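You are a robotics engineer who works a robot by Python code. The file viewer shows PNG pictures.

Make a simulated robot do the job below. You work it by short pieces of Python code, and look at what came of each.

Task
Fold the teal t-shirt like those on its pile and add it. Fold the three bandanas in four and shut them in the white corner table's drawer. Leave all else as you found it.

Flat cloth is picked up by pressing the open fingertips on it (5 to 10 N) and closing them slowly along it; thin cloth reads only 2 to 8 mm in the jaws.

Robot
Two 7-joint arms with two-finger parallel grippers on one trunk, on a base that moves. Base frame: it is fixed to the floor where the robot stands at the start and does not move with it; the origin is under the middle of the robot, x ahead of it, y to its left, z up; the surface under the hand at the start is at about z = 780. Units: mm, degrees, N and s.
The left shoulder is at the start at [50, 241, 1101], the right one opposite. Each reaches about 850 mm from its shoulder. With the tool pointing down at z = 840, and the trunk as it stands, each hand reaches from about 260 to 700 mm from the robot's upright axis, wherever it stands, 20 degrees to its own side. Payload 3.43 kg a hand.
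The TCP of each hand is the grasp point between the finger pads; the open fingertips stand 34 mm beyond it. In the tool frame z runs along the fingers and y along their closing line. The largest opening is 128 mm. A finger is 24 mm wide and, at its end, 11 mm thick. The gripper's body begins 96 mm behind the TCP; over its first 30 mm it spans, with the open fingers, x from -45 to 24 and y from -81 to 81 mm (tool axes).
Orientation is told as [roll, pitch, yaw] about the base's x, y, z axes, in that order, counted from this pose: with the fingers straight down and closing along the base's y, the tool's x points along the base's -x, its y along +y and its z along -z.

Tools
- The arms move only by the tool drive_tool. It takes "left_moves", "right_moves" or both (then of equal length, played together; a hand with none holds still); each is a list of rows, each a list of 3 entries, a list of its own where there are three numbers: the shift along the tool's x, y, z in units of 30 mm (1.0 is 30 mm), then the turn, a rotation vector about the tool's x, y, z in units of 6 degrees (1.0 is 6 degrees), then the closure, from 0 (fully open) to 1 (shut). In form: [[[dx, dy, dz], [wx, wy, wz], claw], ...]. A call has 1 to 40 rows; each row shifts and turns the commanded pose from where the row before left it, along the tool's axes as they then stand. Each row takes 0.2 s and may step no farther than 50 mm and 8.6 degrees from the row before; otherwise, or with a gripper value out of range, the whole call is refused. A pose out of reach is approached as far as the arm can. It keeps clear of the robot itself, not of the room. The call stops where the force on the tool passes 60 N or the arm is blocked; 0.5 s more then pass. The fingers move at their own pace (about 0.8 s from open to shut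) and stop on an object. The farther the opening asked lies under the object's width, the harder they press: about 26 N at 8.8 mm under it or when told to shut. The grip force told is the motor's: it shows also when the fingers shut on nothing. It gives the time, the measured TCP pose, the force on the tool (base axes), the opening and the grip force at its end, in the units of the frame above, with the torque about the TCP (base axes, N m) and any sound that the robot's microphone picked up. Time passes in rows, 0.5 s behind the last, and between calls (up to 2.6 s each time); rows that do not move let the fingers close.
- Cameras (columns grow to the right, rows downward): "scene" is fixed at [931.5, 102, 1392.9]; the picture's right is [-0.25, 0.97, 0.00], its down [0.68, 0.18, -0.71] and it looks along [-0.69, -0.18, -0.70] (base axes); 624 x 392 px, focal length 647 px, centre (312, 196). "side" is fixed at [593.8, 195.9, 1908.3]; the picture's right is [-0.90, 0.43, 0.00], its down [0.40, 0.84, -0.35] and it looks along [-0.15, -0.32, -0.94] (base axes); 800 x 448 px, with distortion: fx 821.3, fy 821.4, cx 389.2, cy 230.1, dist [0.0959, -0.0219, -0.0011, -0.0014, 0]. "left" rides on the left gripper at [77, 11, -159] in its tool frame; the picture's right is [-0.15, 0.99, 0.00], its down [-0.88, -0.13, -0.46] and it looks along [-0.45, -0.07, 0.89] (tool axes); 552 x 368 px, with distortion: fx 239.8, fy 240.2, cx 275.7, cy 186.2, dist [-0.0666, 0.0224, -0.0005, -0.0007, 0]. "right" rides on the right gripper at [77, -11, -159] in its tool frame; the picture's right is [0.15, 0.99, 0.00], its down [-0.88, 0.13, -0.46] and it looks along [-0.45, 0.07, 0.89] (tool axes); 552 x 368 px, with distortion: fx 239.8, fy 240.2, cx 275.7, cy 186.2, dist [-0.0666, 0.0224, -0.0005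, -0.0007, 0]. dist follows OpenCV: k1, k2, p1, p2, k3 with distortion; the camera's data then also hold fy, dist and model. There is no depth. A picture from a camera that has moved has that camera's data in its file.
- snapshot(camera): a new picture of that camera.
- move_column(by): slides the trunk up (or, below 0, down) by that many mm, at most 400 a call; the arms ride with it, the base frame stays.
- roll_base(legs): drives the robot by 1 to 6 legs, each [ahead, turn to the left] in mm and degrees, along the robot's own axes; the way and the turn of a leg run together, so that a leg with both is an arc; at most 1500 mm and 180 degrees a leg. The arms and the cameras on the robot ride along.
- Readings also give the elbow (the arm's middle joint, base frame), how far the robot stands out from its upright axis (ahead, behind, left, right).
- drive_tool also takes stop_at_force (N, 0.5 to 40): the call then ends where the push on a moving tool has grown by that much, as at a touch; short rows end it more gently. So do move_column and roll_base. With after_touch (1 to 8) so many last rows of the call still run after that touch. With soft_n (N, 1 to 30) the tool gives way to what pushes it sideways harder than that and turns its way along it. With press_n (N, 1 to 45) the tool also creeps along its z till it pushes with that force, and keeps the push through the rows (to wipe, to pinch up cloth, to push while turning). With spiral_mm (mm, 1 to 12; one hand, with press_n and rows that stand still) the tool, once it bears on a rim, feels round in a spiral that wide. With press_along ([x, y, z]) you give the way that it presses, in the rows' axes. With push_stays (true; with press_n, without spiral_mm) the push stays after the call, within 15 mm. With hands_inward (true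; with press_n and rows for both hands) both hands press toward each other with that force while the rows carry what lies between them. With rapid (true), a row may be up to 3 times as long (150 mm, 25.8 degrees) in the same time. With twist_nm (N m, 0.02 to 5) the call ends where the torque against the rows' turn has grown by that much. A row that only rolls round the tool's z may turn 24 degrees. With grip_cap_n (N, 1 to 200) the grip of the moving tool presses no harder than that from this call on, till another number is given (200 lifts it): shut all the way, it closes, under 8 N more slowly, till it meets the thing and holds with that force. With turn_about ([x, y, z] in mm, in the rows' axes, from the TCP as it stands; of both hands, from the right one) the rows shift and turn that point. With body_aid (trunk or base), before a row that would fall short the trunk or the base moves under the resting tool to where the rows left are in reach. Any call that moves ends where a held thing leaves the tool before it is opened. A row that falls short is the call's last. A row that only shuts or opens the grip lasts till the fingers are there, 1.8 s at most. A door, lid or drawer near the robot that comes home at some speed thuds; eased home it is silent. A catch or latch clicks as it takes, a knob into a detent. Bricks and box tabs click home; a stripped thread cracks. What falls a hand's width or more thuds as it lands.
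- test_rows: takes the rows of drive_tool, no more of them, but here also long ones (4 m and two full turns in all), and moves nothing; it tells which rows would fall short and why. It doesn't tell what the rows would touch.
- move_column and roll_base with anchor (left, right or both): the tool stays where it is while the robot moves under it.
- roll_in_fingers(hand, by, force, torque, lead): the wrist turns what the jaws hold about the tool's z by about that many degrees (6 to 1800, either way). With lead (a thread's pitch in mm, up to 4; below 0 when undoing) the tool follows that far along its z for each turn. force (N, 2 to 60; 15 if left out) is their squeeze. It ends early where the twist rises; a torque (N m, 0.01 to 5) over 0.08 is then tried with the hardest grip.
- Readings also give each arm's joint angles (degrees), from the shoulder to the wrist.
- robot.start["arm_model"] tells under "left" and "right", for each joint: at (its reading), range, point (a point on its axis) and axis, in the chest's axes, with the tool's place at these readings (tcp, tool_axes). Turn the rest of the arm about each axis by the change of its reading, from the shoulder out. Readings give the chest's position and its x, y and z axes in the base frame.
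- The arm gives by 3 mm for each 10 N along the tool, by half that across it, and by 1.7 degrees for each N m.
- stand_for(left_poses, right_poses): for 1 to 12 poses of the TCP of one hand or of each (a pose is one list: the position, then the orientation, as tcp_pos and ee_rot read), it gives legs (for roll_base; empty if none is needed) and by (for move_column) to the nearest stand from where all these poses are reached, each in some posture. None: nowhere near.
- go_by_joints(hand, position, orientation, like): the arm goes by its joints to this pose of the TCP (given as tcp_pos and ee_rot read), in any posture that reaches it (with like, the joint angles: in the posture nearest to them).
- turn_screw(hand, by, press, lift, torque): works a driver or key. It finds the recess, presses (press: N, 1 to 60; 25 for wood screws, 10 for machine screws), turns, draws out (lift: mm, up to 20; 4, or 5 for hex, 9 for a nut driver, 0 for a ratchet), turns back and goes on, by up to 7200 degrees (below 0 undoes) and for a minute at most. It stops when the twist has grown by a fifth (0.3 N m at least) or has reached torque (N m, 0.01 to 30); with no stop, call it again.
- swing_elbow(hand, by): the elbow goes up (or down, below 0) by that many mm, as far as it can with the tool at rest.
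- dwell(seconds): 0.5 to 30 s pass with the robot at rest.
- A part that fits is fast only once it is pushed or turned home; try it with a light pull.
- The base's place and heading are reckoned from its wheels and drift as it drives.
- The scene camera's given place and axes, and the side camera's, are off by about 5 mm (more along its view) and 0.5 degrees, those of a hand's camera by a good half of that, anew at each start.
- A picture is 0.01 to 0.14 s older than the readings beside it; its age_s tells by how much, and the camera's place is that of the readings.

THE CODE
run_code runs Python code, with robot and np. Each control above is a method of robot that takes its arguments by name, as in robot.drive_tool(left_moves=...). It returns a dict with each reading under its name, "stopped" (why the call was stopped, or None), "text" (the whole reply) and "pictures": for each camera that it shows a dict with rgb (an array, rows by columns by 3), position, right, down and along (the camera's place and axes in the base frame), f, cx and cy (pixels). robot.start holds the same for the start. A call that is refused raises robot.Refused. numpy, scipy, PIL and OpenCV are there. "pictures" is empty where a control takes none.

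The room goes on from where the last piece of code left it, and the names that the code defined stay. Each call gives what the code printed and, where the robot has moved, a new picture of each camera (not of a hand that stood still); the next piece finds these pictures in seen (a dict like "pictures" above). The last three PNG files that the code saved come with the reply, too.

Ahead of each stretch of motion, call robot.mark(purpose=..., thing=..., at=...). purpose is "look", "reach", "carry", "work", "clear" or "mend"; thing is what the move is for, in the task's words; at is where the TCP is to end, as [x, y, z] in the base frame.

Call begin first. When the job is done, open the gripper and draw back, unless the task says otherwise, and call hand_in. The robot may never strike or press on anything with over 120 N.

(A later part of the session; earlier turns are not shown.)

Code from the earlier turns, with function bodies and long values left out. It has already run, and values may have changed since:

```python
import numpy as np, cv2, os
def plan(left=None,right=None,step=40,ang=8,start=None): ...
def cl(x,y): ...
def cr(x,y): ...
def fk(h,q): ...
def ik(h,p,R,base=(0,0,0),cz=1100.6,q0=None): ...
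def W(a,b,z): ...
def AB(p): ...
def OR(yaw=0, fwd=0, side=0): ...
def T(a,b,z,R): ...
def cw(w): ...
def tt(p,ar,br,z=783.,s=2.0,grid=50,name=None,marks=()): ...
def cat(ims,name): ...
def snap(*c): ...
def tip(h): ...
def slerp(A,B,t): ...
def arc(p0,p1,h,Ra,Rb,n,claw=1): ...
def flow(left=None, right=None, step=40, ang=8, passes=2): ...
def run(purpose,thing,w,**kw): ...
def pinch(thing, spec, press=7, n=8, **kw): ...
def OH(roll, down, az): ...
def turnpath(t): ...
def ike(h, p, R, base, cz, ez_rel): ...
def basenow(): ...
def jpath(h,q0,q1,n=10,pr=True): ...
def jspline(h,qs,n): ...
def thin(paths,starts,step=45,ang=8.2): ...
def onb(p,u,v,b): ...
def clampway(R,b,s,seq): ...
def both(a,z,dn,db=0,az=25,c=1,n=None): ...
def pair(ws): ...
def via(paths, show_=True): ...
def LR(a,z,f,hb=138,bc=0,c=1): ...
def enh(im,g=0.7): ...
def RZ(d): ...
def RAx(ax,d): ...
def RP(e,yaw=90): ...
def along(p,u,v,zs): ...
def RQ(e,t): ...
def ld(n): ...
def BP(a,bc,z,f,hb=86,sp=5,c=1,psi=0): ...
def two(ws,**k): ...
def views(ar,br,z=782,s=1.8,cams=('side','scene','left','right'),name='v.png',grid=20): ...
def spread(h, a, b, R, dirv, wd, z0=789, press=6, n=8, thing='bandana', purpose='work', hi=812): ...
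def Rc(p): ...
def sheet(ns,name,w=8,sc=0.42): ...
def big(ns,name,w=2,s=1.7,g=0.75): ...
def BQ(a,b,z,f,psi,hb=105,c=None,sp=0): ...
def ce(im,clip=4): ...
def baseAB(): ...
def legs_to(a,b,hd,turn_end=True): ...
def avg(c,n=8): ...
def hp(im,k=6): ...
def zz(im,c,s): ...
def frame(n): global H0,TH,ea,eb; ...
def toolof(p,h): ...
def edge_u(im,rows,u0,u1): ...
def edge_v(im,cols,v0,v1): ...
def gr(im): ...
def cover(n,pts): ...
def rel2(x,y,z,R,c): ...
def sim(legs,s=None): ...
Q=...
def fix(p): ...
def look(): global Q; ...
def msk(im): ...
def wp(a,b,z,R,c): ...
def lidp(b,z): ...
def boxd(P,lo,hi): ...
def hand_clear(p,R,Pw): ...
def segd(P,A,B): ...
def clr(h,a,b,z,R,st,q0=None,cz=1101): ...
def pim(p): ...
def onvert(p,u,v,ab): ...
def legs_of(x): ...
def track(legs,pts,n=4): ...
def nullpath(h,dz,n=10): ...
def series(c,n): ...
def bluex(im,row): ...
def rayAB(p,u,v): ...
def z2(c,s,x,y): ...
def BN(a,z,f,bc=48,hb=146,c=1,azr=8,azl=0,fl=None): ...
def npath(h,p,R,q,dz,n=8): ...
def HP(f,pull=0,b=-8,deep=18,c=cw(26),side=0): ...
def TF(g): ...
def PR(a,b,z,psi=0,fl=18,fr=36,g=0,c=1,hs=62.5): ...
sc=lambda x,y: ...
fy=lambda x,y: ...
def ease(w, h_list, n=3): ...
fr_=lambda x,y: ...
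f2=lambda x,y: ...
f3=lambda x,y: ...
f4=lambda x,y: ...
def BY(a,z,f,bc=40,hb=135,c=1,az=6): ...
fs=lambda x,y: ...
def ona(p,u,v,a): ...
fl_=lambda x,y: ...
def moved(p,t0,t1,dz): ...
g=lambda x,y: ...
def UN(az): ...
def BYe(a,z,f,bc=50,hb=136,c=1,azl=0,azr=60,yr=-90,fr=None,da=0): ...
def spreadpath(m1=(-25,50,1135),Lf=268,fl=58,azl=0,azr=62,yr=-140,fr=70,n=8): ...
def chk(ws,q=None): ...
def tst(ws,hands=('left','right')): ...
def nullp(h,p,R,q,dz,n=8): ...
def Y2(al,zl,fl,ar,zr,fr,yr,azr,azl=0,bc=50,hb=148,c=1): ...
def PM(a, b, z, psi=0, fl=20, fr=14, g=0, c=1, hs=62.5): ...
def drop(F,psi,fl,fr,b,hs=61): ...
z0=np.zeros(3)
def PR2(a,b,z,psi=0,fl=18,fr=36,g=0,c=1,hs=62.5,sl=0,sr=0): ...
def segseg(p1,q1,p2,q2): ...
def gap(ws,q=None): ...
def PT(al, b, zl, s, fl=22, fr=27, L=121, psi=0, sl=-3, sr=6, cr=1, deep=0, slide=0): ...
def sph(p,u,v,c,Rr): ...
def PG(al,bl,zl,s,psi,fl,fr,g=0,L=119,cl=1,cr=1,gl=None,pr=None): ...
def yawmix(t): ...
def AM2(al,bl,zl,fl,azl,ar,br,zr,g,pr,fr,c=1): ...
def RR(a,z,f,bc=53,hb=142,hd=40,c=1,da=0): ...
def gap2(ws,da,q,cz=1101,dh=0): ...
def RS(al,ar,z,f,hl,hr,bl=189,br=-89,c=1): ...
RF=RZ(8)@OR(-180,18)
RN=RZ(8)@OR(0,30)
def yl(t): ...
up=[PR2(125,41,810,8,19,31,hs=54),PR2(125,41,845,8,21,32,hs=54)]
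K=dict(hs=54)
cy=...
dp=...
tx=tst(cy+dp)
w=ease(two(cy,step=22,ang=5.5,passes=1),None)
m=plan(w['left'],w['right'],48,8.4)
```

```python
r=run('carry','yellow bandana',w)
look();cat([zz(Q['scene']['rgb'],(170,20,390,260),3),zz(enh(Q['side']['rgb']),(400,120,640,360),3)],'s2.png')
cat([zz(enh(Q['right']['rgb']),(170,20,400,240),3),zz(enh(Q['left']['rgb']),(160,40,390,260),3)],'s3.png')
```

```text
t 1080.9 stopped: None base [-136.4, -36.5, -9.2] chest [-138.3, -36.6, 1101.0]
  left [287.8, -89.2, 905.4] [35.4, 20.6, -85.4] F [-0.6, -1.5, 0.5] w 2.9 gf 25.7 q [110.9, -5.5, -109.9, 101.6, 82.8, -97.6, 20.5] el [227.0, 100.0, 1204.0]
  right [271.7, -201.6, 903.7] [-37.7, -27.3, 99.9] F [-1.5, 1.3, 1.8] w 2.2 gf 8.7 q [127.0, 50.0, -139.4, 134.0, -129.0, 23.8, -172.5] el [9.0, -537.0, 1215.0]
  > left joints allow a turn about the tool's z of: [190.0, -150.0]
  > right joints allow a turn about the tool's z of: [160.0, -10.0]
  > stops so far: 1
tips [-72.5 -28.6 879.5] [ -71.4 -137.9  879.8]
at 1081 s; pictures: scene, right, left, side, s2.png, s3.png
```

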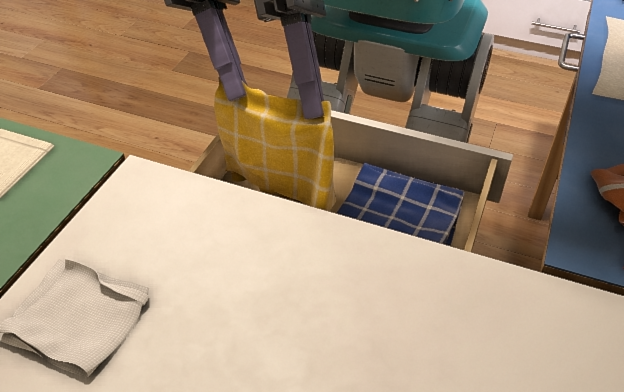

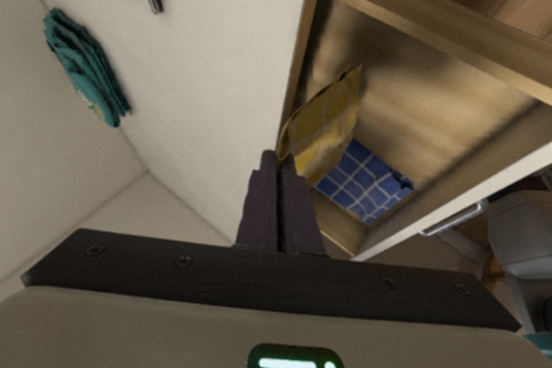

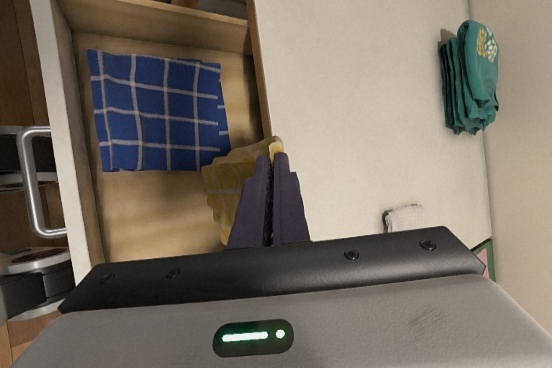

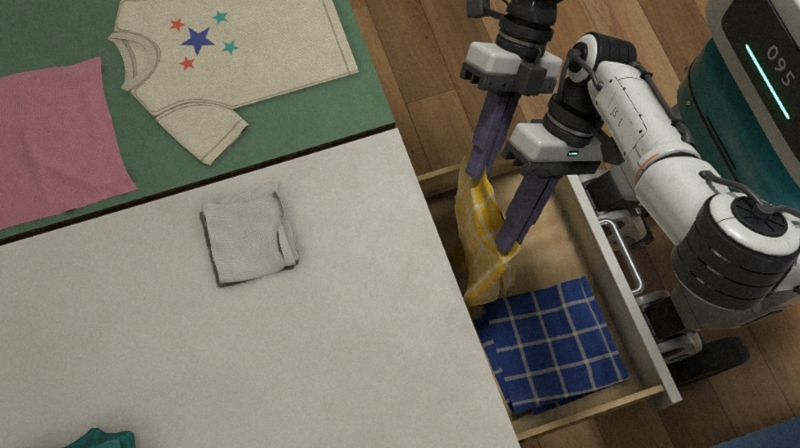

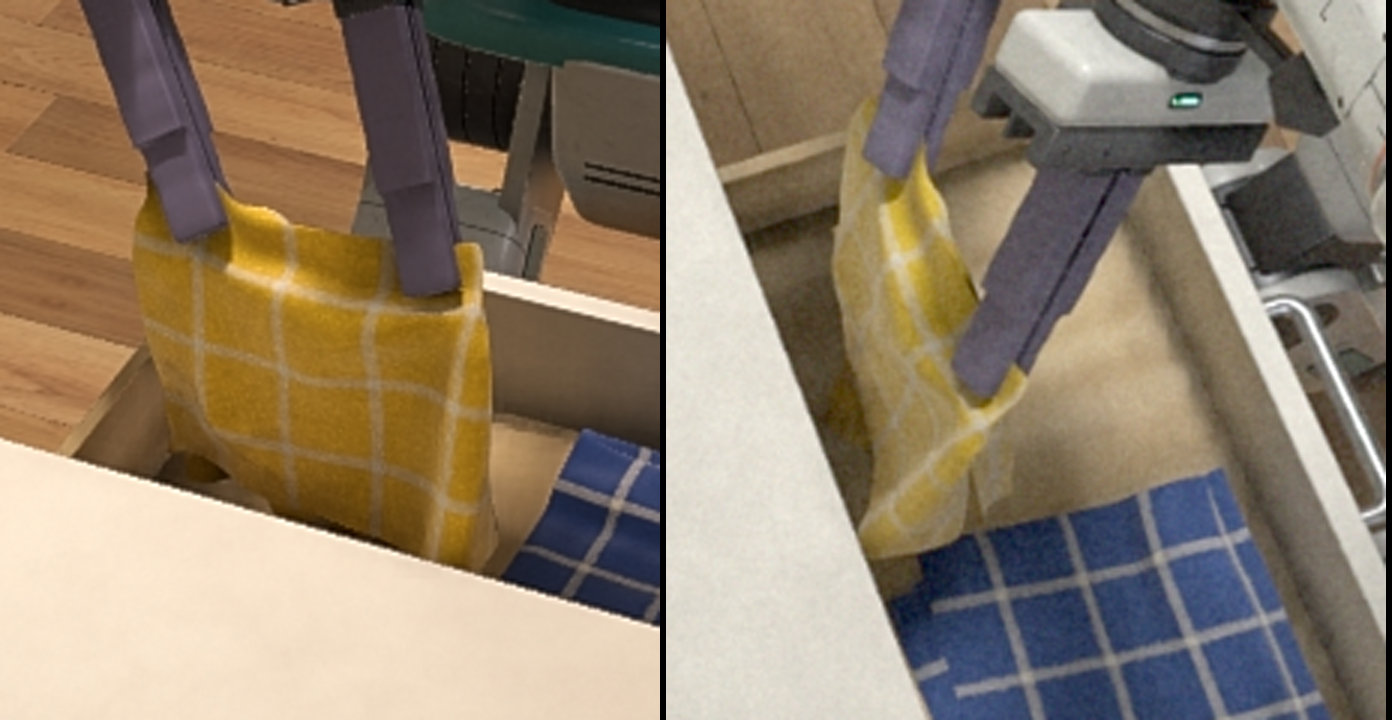

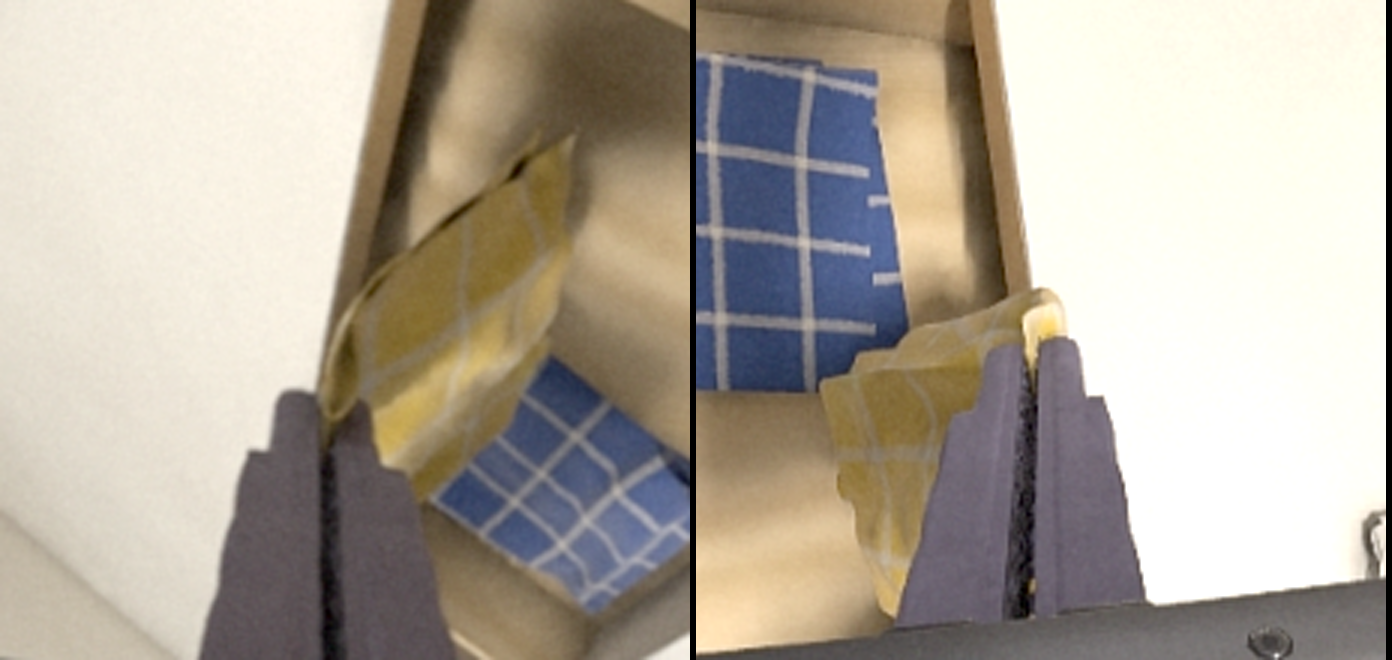

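```python
K=dict(hs=54.5)
dp=[PR(-36,-84,850,90,25,33,36,**K),PR(-32,-84,826,90,25,33,37,**K),PR(-78,-84,800,90,25,33,33,**K),PR(-137,-84,758,90,25,33,24,**K),PR(-176,-84,715,90,25,33,16,**K),PR(-187,-84,694,90,25,33,13,**K)]
w=ease(two(dp,step=16,ang=5,passes=1),None)
r=run('carry','yellow bandana',w)
look();cat([zz(Q['scene']['rgb'],(170,60,400,260),3),zz(enh(Q['side']['rgb']),(410,130,640,360),3)],'s4.png')
cat([zz(enh(Q['right']['rgb']),(60,20,400,300),2.4),zz(enh(Q['left']['rgb']),(160,20,500,300),2.4)],'s1.png')
```

```text
t 1086.9 stopped: None base [-136.4, -36.5, -9.2] chest [-138.4, -36.6, 1100.2]
  left [184.5, -74.0, 722.9] [14.8, 24.2, -93.2] F [0.0, -1.1, 0.8] w 2.9 gf 26.5 q [88.5, -11.2, -120.7, 98.0, 81.1, -88.2, 24.9] el [234.0, 69.0, 1082.0]
  right [166.0, -186.5, 722.5] [-15.4, -31.6, 89.1] F [-1.6, 0.2, 0.6] w 2.2 gf 8.2 q [92.1, 49.7, -136.9, 129.9, -148.0, 24.9, -163.5] el [45.0, -541.0, 1093.0]
  > left joints allow a turn about the tool's z of: [190.0, -150.0]
  > right joints allow a turn about the tool's z of: [160.0, -30.0]
  > stops so far: 1
tips [-186.4  -30.2  692.9] [-187.3 -140.2  694.6]
at 1087 s; pictures: scene, right, left, side, s4.png, s1.png
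```

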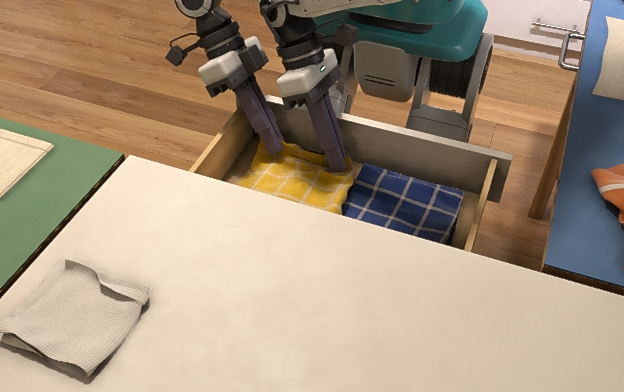

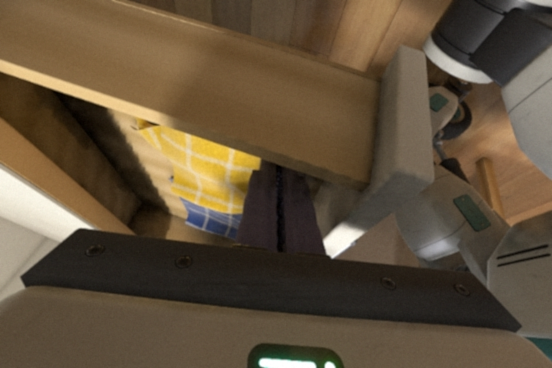

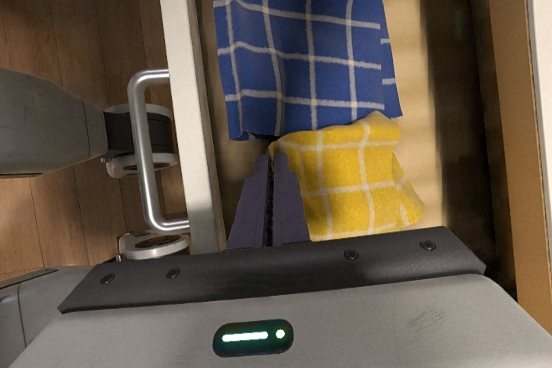

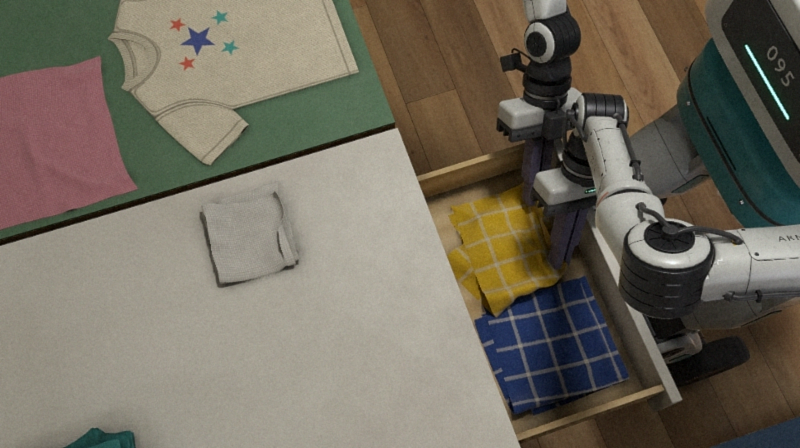

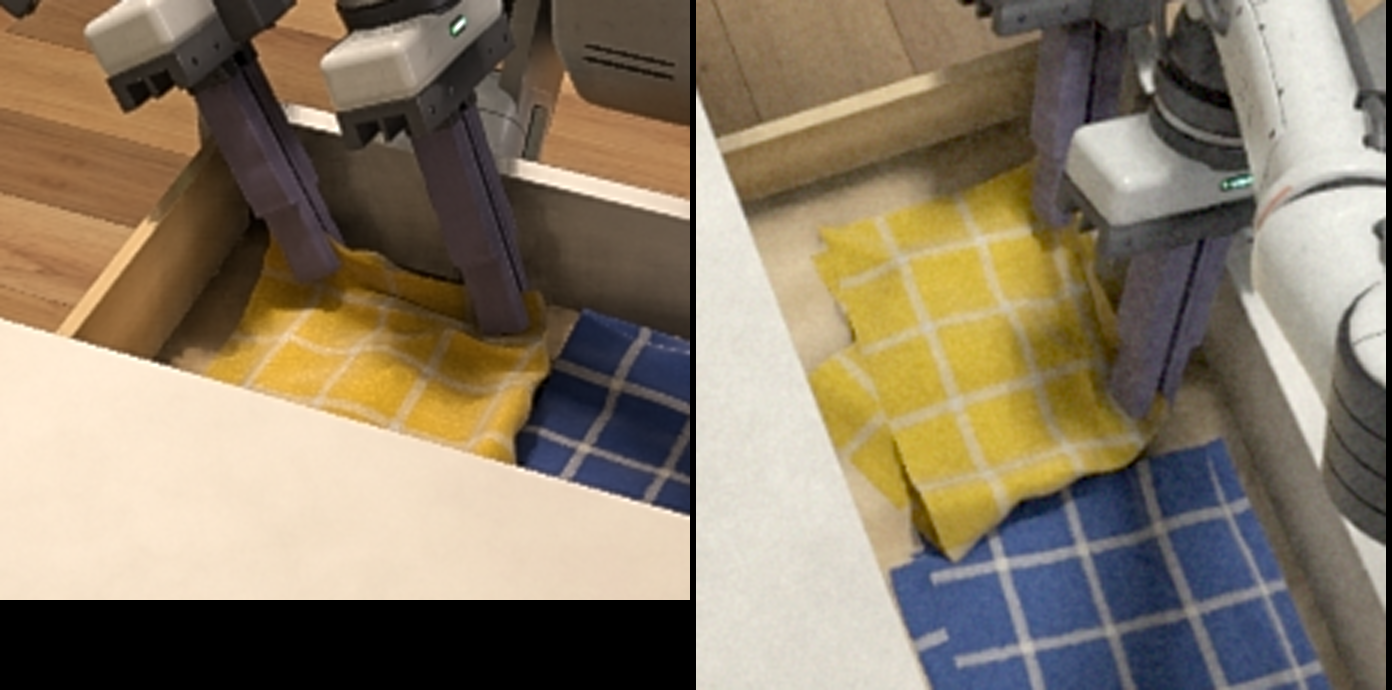

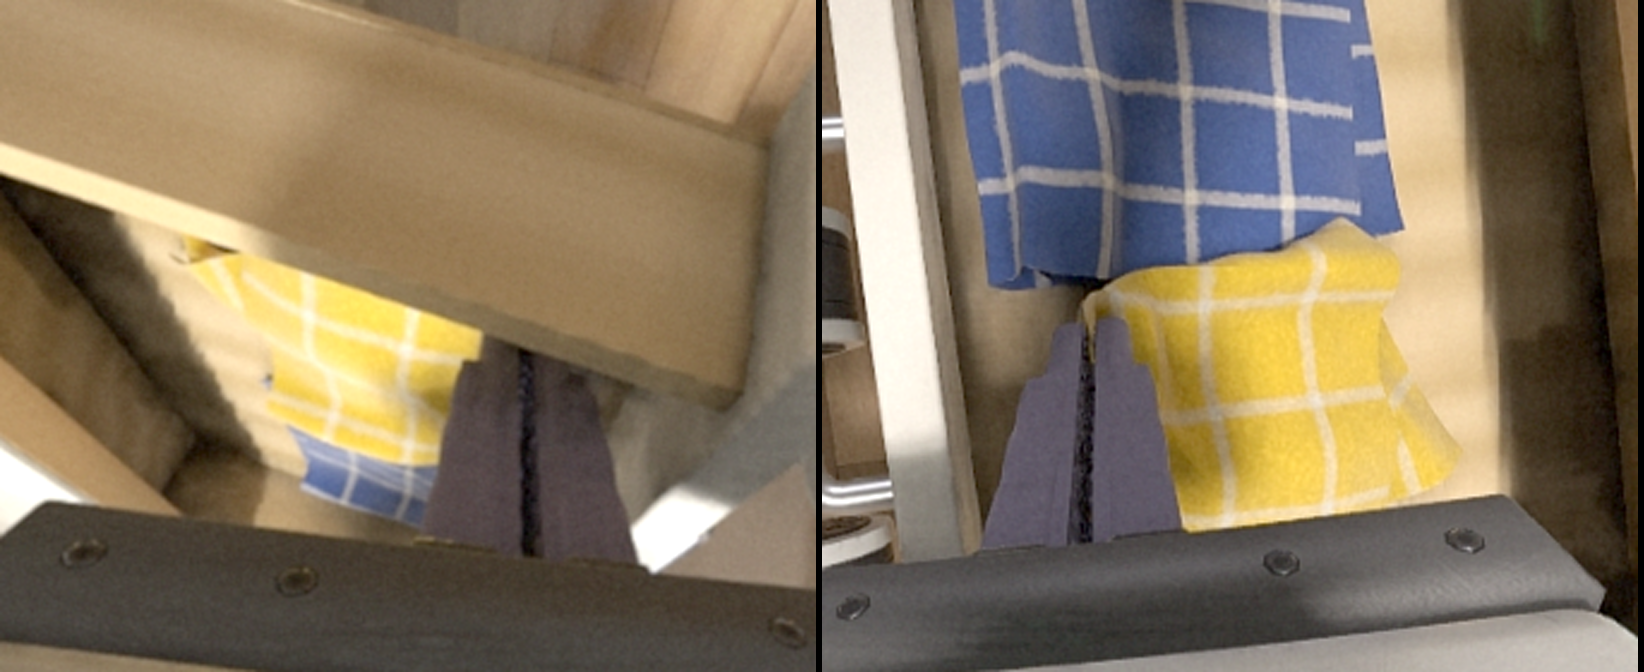

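```python
Sa=fix(avg('side',6));La=avg('left',4)
cat([enh(tt(Sa,(-240,0),(-210,60),680,3.2,20)),tt(La,(-240,0),(-210,60),680,3.2,20)],'s2.png')
```

```text
side noise 2.0985449147408413
left noise 2.4400598486848484
at 1087 s; pictures: s2.png
```

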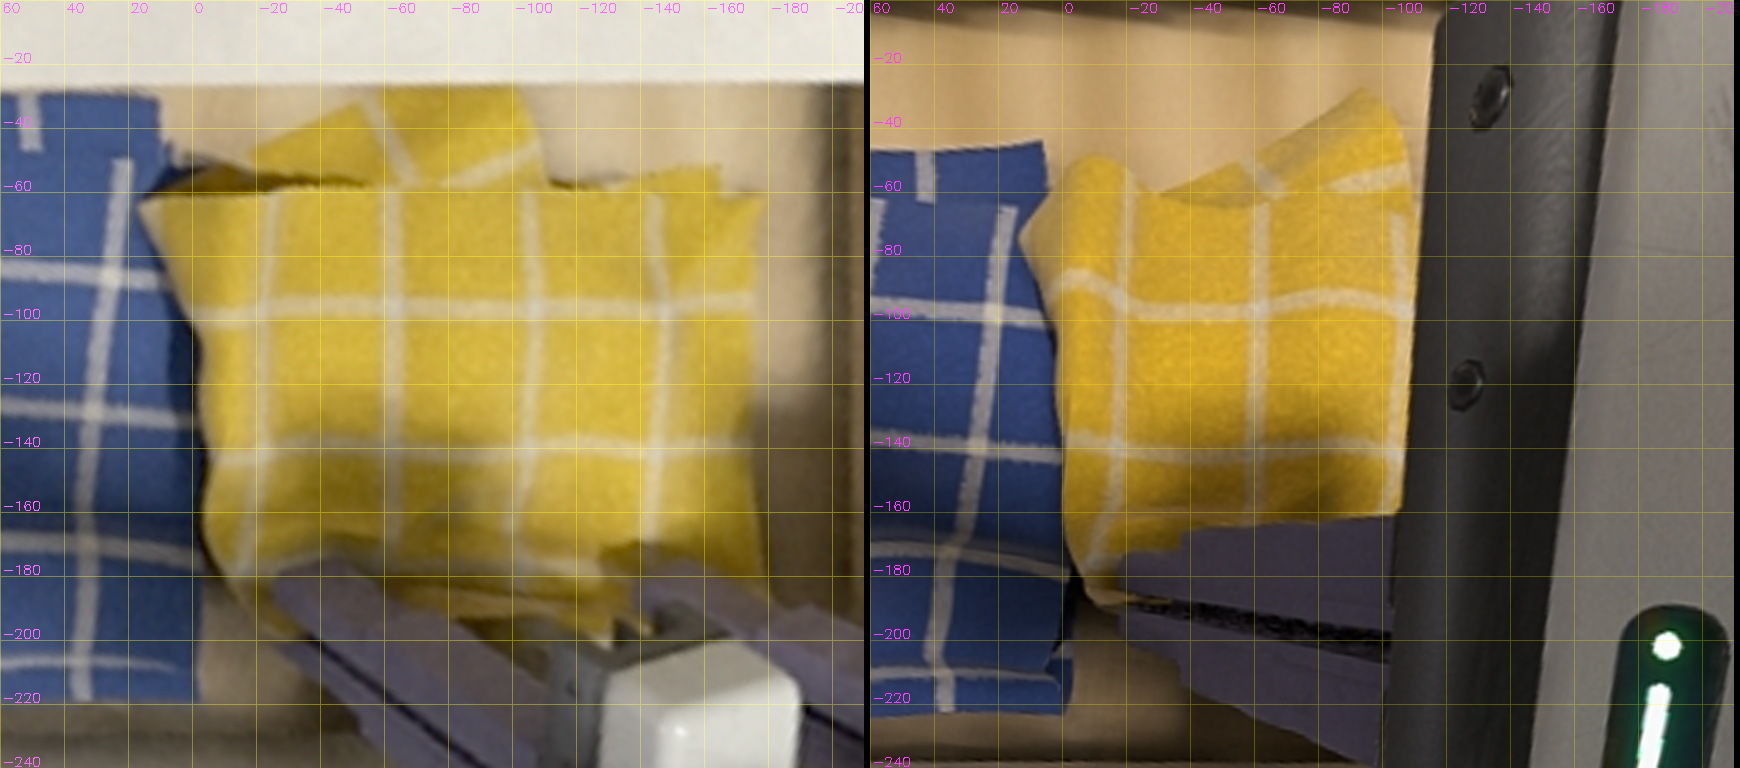

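```python
K=dict(hs=55.5)
up=[PR(-170,-83,735,90,27,35,16,**K),PR(-125,-78,800,86,31,39,24,**K),PR(-85,-66,860,78,34,42,28,**K),PR(-78,-60,868,74,35,43,28,**K)]
gap(up)
w=ease(two(up,step=18,ang=5,passes=1),None)
r=run('mend','yellow bandana',w)
look();cat([zz(Q['scene']['rgb'],(170,20,390,260),3),zz(enh(Q['side']['rgb']),(400,120,640,360),3)],'s3.png')
cat([zz(enh(Q['right']['rgb']),(170,20,400,240),3),zz(enh(Q['left']['rgb']),(160,40,390,260),3)],'s4.png')
```

```text
[-170.  -28.  735.] forearm gap 145 wrist gap 145
[-121.  -23.  800.] forearm gap 143 wrist gap 143
[-73. -12. 860.] forearm gap 141 wrist gap 141
[-63.  -7. 868.] forearm gap 140 wrist gap 140
t 1090.8 stopped: None base [-136.4, -36.5, -9.2] chest [-138.4, -36.5, 1101.4]
  left [299.2, -73.6, 890.2] [34.6, 38.0, -94.2] F [-3.3, -2.7, -0.3] w 2.9 gf 26.0 q [109.4, -11.3, -116.4, 97.1, 81.9, -101.8, 6.4] el [220.0, 70.0, 1193.0]
  right [252.6, -176.4, 886.6] [-39.0, -44.3, 92.1] F [0.3, 3.7, -0.2] w 2.2 gf 9.0 q [96.8, 61.7, -118.5, 138.8, -155.0, 29.1, -151.4] el [-10.0, -570.0, 1111.0]
  > left joints allow a turn about the tool's z of: [170.0, -170.0]
  > right joints allow a turn about the tool's z of: [50.0, -30.0]
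  > stops so far: 1
tips [-62.8  -6.7 868.1] [ -92.5 -112.3  867.7]
at 1091 s; pictures: scene, right, left, side, s3.png, s4.png
```

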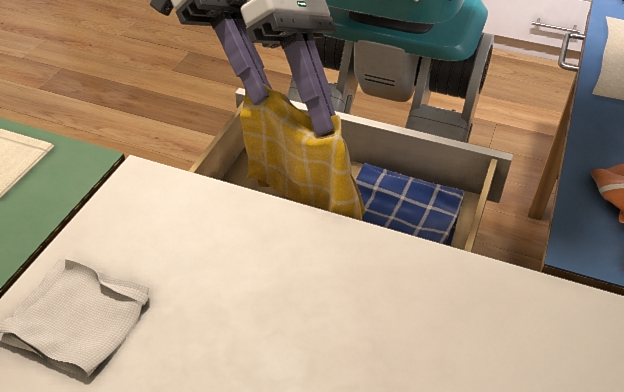

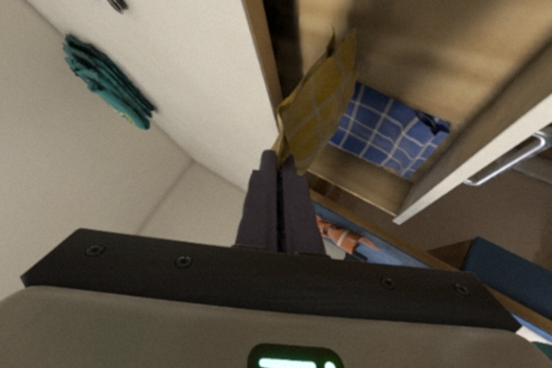

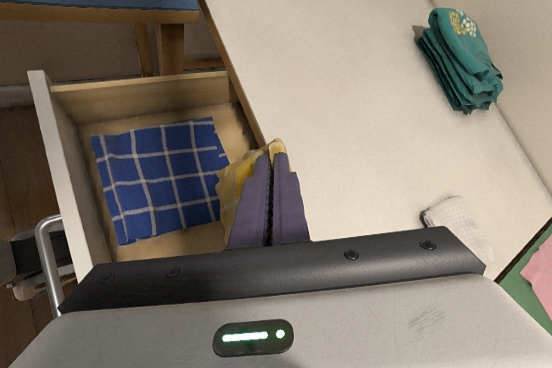

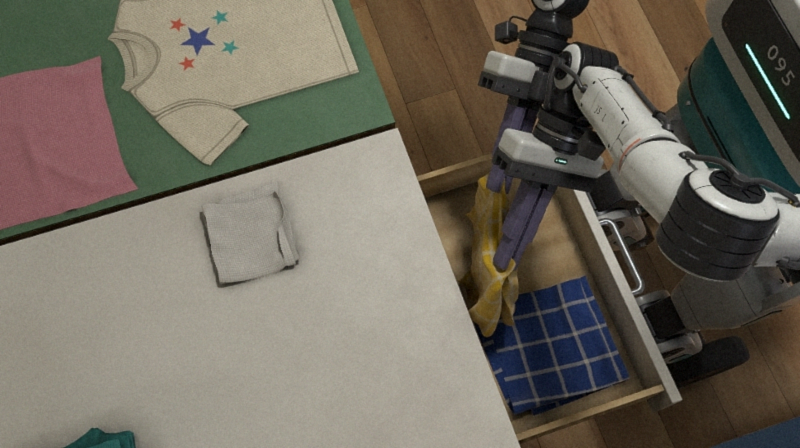

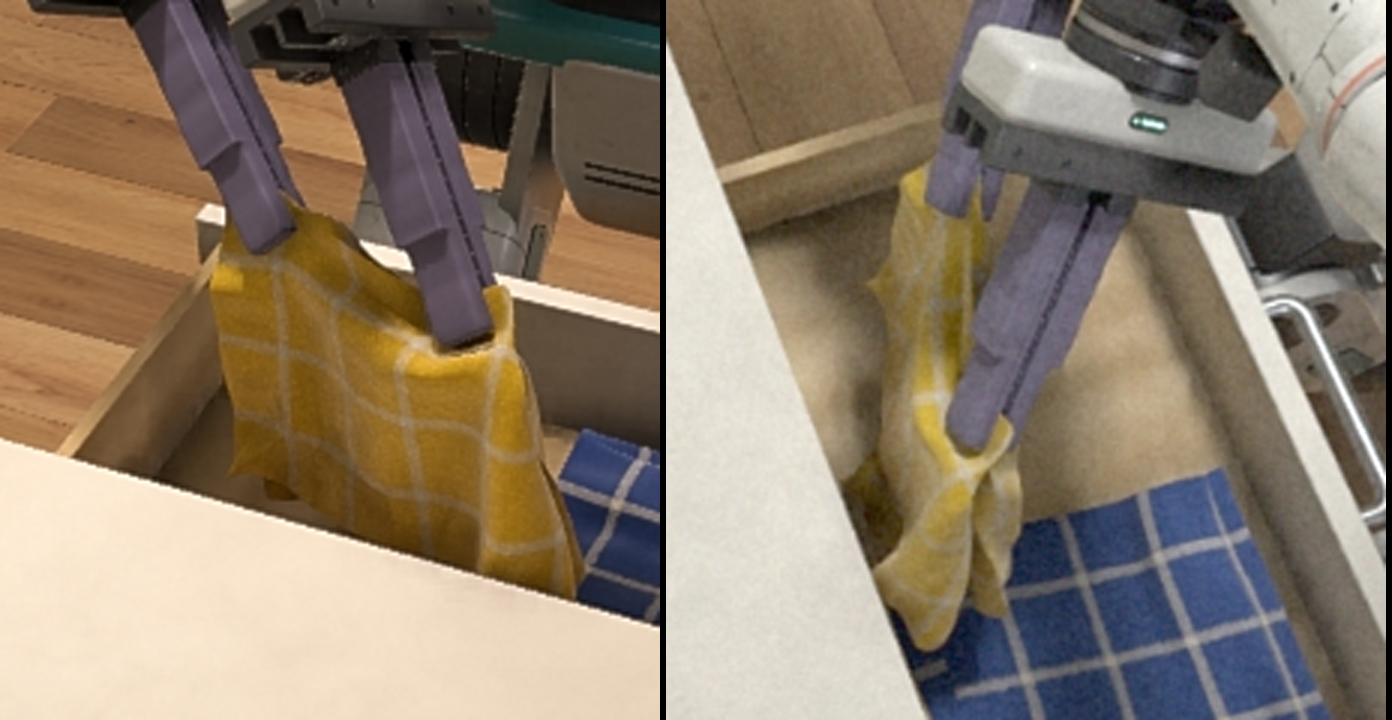

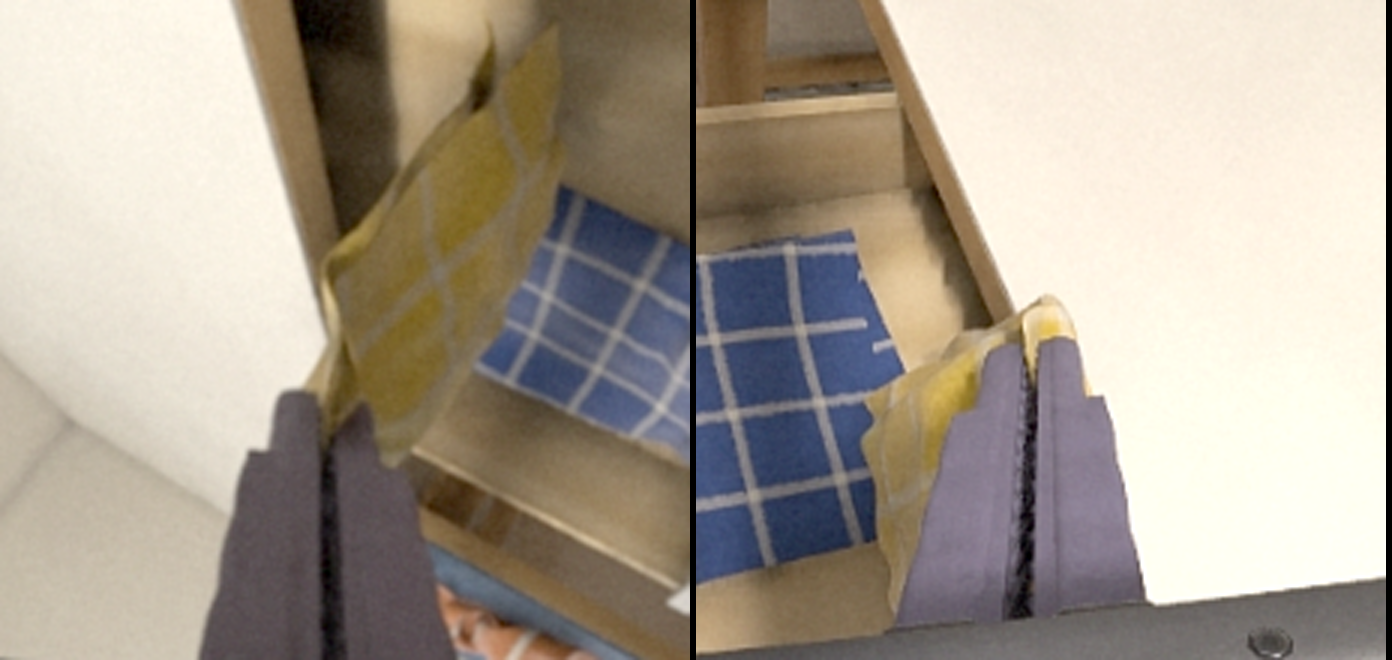

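```python
K=dict(hs=54.3)
dp=[PR(-52,-58,850,80,35,43,32,**K),PR(-42,-58,826,84,35,43,35,**K),PR(-80,-70,798,86,34,42,32,**K),PR(-137,-82,758,89,32,40,24,**K),PR(-176,-87,715,90,29,36,16,**K),PR(-188,-88,694,90,27,34,13,**K)]
w=ease(two(dp,step=16,ang=5,passes=1),None)
r=run('carry','yellow bandana',w)
look();Sa=fix(avg('side',4))
cat([enh(tt(Sa,(-240,0),(-210,60),680,3.2,20)),tt(Q['left'],(-240,0),(-210,60),680,3.2,20)],'s1.png')
```

```text
t 1095.8 stopped: None base [-136.4, -36.5, -9.2] chest [-138.4, -36.5, 1099.2]
  left [182.6, -78.4, 722.9] [14.7, 26.3, -92.5] F [-1.8, 0.6, -0.7] w 2.9 gf 25.7 q [87.7, -13.2, -120.5, 95.0, 82.7, -90.3, 24.0] el [229.0, 59.0, 1077.0]
  right [164.1, -190.3, 721.7] [-15.2, -33.3, 89.6] F [-1.1, 0.8, 1.1] w 2.2 gf 8.3 q [94.1, 50.1, -140.2, 129.3, -150.2, 20.7, -161.9] el [42.0, -543.0, 1099.0]
  > left joints allow a turn about the tool's z of: [190.0, -150.0]
  > right joints allow a turn about the tool's z of: [160.0, -20.0]
  > stops so far: 1
tips [-188.   -33.7  693.4] [-188.9 -143.4  694.3]
side noise 1.9237040104081198
at 1096 s; pictures: scene, right, left, side, s1.png
```

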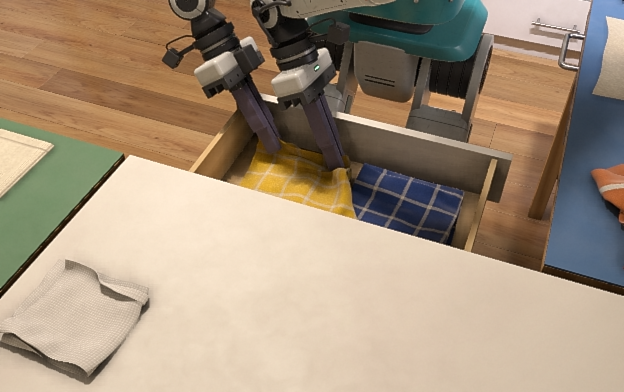

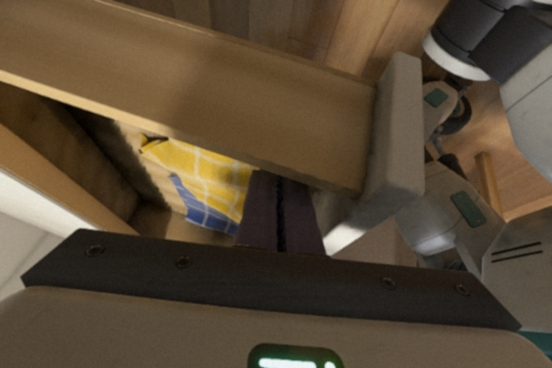

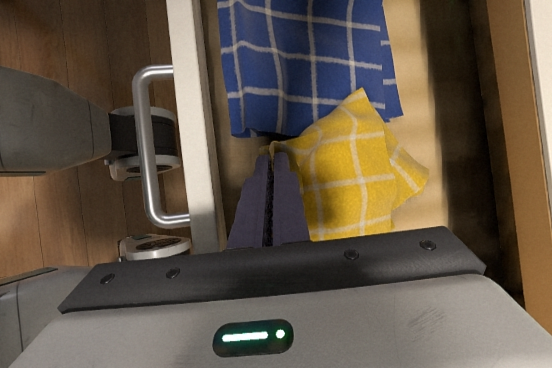

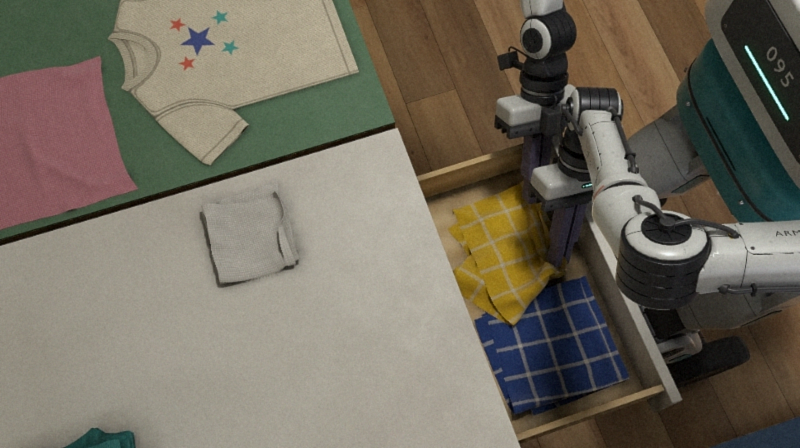

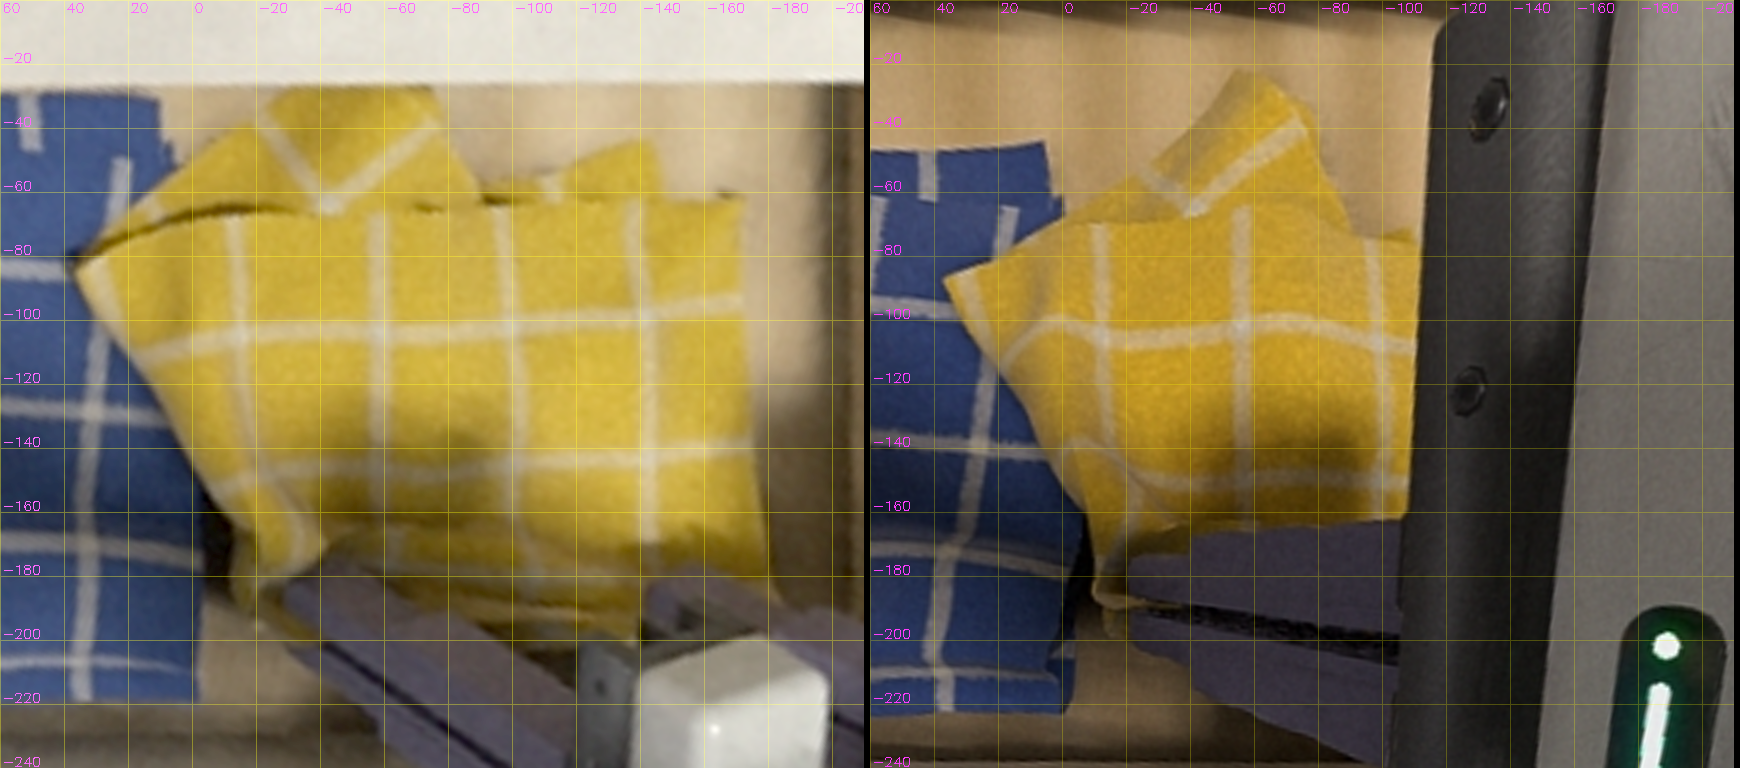

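```python
def PD(al,bl,zl,s,psi,fl,fr,g=0,L=107,cl=1,cr=1,gr=None,deep=0):
    u=np.array([np.cos(np.radians(psi)),np.sin(np.radians(psi)),0]);d=u*np.cos(np.radians(s))+np.array([0,0,np.sin(np.radians(s))])
    tl=np.array([al,bl,zl]);tr=tl-L*d;Rr=TF(g if gr is None else gr)@RZ(psi)@OR(0,fr)
    p,R,c=wp(*tr,Rr,cr)
    return wp(*tl,TF(g)@RZ(psi)@OR(-180,fl),cl),(p+deep*R[:,2],R,c)
K=dict(hs=54)
up=[PR(-170,-85,735,90,27,35,16,**K),PR(-125,-80,805,86,28,36,24,**K),PD(-72,-20,890,0,78,28,37,26),PD(-25,5,975,10,62,28,44,18),PD(50,30,1005,24,48,28,54,6),PD(80,35,1008,33,42,28,60,0)]
gap(up);chk(up);print(tst(up))
```

```text
[-170.  -31.  735.] forearm gap 142 wrist gap 142
[-121.  -26.  805.] forearm gap 141 wrist gap 141
[-72. -20. 890.] forearm gap 143 wrist gap 143
[-25.   5. 975.] forearm gap 174 wrist gap 174
[  50.   30. 1005.] forearm gap 225 wrist gap 225
[  80.   35. 1008.] forearm gap 255 wrist gap 255
 l [-170.  -31.  735.] e0 [  93  -11 -117   98   84  -93   24] | r [-170. -139.  735.] e0 [ 102   51 -141  133 -147   21 -163] |
 l [-121.  -26.  805.] e0 [ 102  -10 -114  101   84  -98   21] | r [-129. -134.  805.] e0 [ 110   55 -137  137 -146   25 -161] |
 l [-72. -20. 890.] e0 [ 111   -5 -109  100   85 -100    5] | r [ -94. -125.  890.] e0 [ 122   55 -133  139 -133   28 -158] |
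 l [-25.   5. 975.] e0 [ 119    4 -104   97   87 -101  -27] | r [-74. -88. 956.] e0 [ 121   52 -120  138 -130   33 -136] |
 l [  50.   30. 1005.] e0 [ 118    8 -103   79   88  -97  -65] | r [-15. -43. 961.] e0 [ 109   42 -109  127 -138   39 -114] |
 l [  80.   35. 1008.] e0 [ 115    6 -103   67   89  -96  -82] | r [ 13. -25. 950.] e0 [ 102   37 -106  122 -145   42 -106] |
every row is in reach
at 1096 s; pictures: scene, side
```

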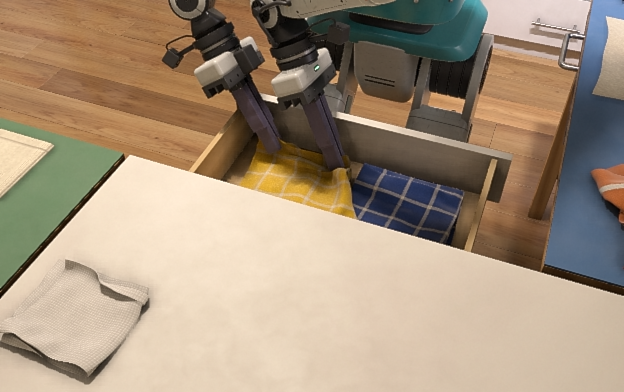

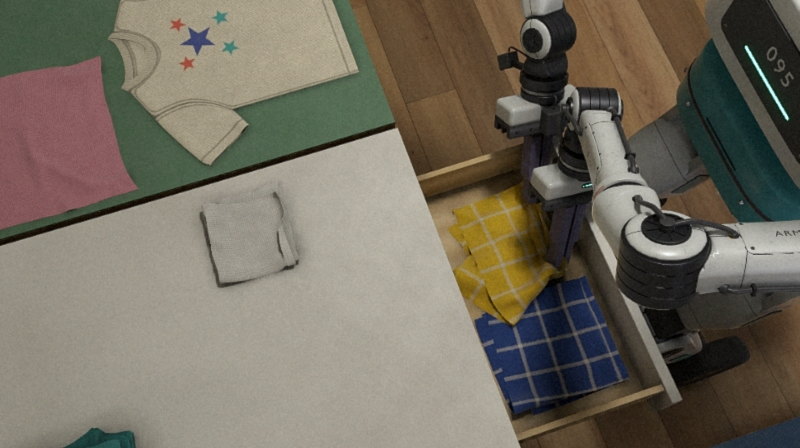

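```python
def crest(x): return np.linalg.norm((x[0][0]+(34-29.5)*x[0][1][:,2])-(x[1][0]+(34-32)*x[1][1][:,2]))
up=[PR(-170,-85,735,90,27,35,16,**K),PR(-125,-80,805,86,28,36,24,**K),PD(-72,-20,890,0,78,28,37,26),PD(-25,5,975,10,62,28,44,18,L=103),PD(50,30,1005,23,48,29,53,6,L=99),PD(80,35,1008,31,42,30,59,0,L=97)]
print([round(crest(x)) for x in up])
r=run('mend','yellow bandana',ease(two(up,step=22,ang=5.5,passes=1),None))
look();Ra=avg('right',4)
cat([zz(Q['scene']['rgb'],(170,60,400,330),3),zz(enh(Q['side']['rgb']),(330,230,530,420),4)],'s2.png')
cat([zz(enh(Ra['rgb'],.6),(190,10,370,230),4),zz(enh(Q['left']['rgb']),(190,70,370,260),4)],'s3.png')
```

```text
[113, 113, 112, 111, 112, 113]
t 1101.4 stopped: None base [-136.4, -36.5, -9.2] chest [-138.3, -36.4, 1100.6]
  left [454.7, -48.8, 1037.0] [0.0, 29.7, -147.3] F [-1.6, -0.6, -0.7] w 2.9 gf 25.8 q [115.8, 5.8, -103.6, 68.1, 88.4, -95.7, -80.5] el [230.0, 160.0, 1231.0]
  right [372.5, -99.8, 975.9] [-0.6, -58.9, 33.2] F [-2.4, 0.4, 2.3] w 2.2 gf 8.4 q [104.0, 35.2, -105.8, 120.4, -140.8, 42.4, -107.4] el [101.0, -485.0, 1159.0]
  > left joints allow a turn about the tool's z of: [90.0, -250.0]
  > right joints allow a turn about the tool's z of: [360.0, -110.0]
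  > stops so far: 1
tips [  81.5   35.3 1007.5] [ 17.8 -20.2 958.3]
right noise 3.3629354986914346
at 1101 s; pictures: scene, right, left, side, s2.png, s3.png
```

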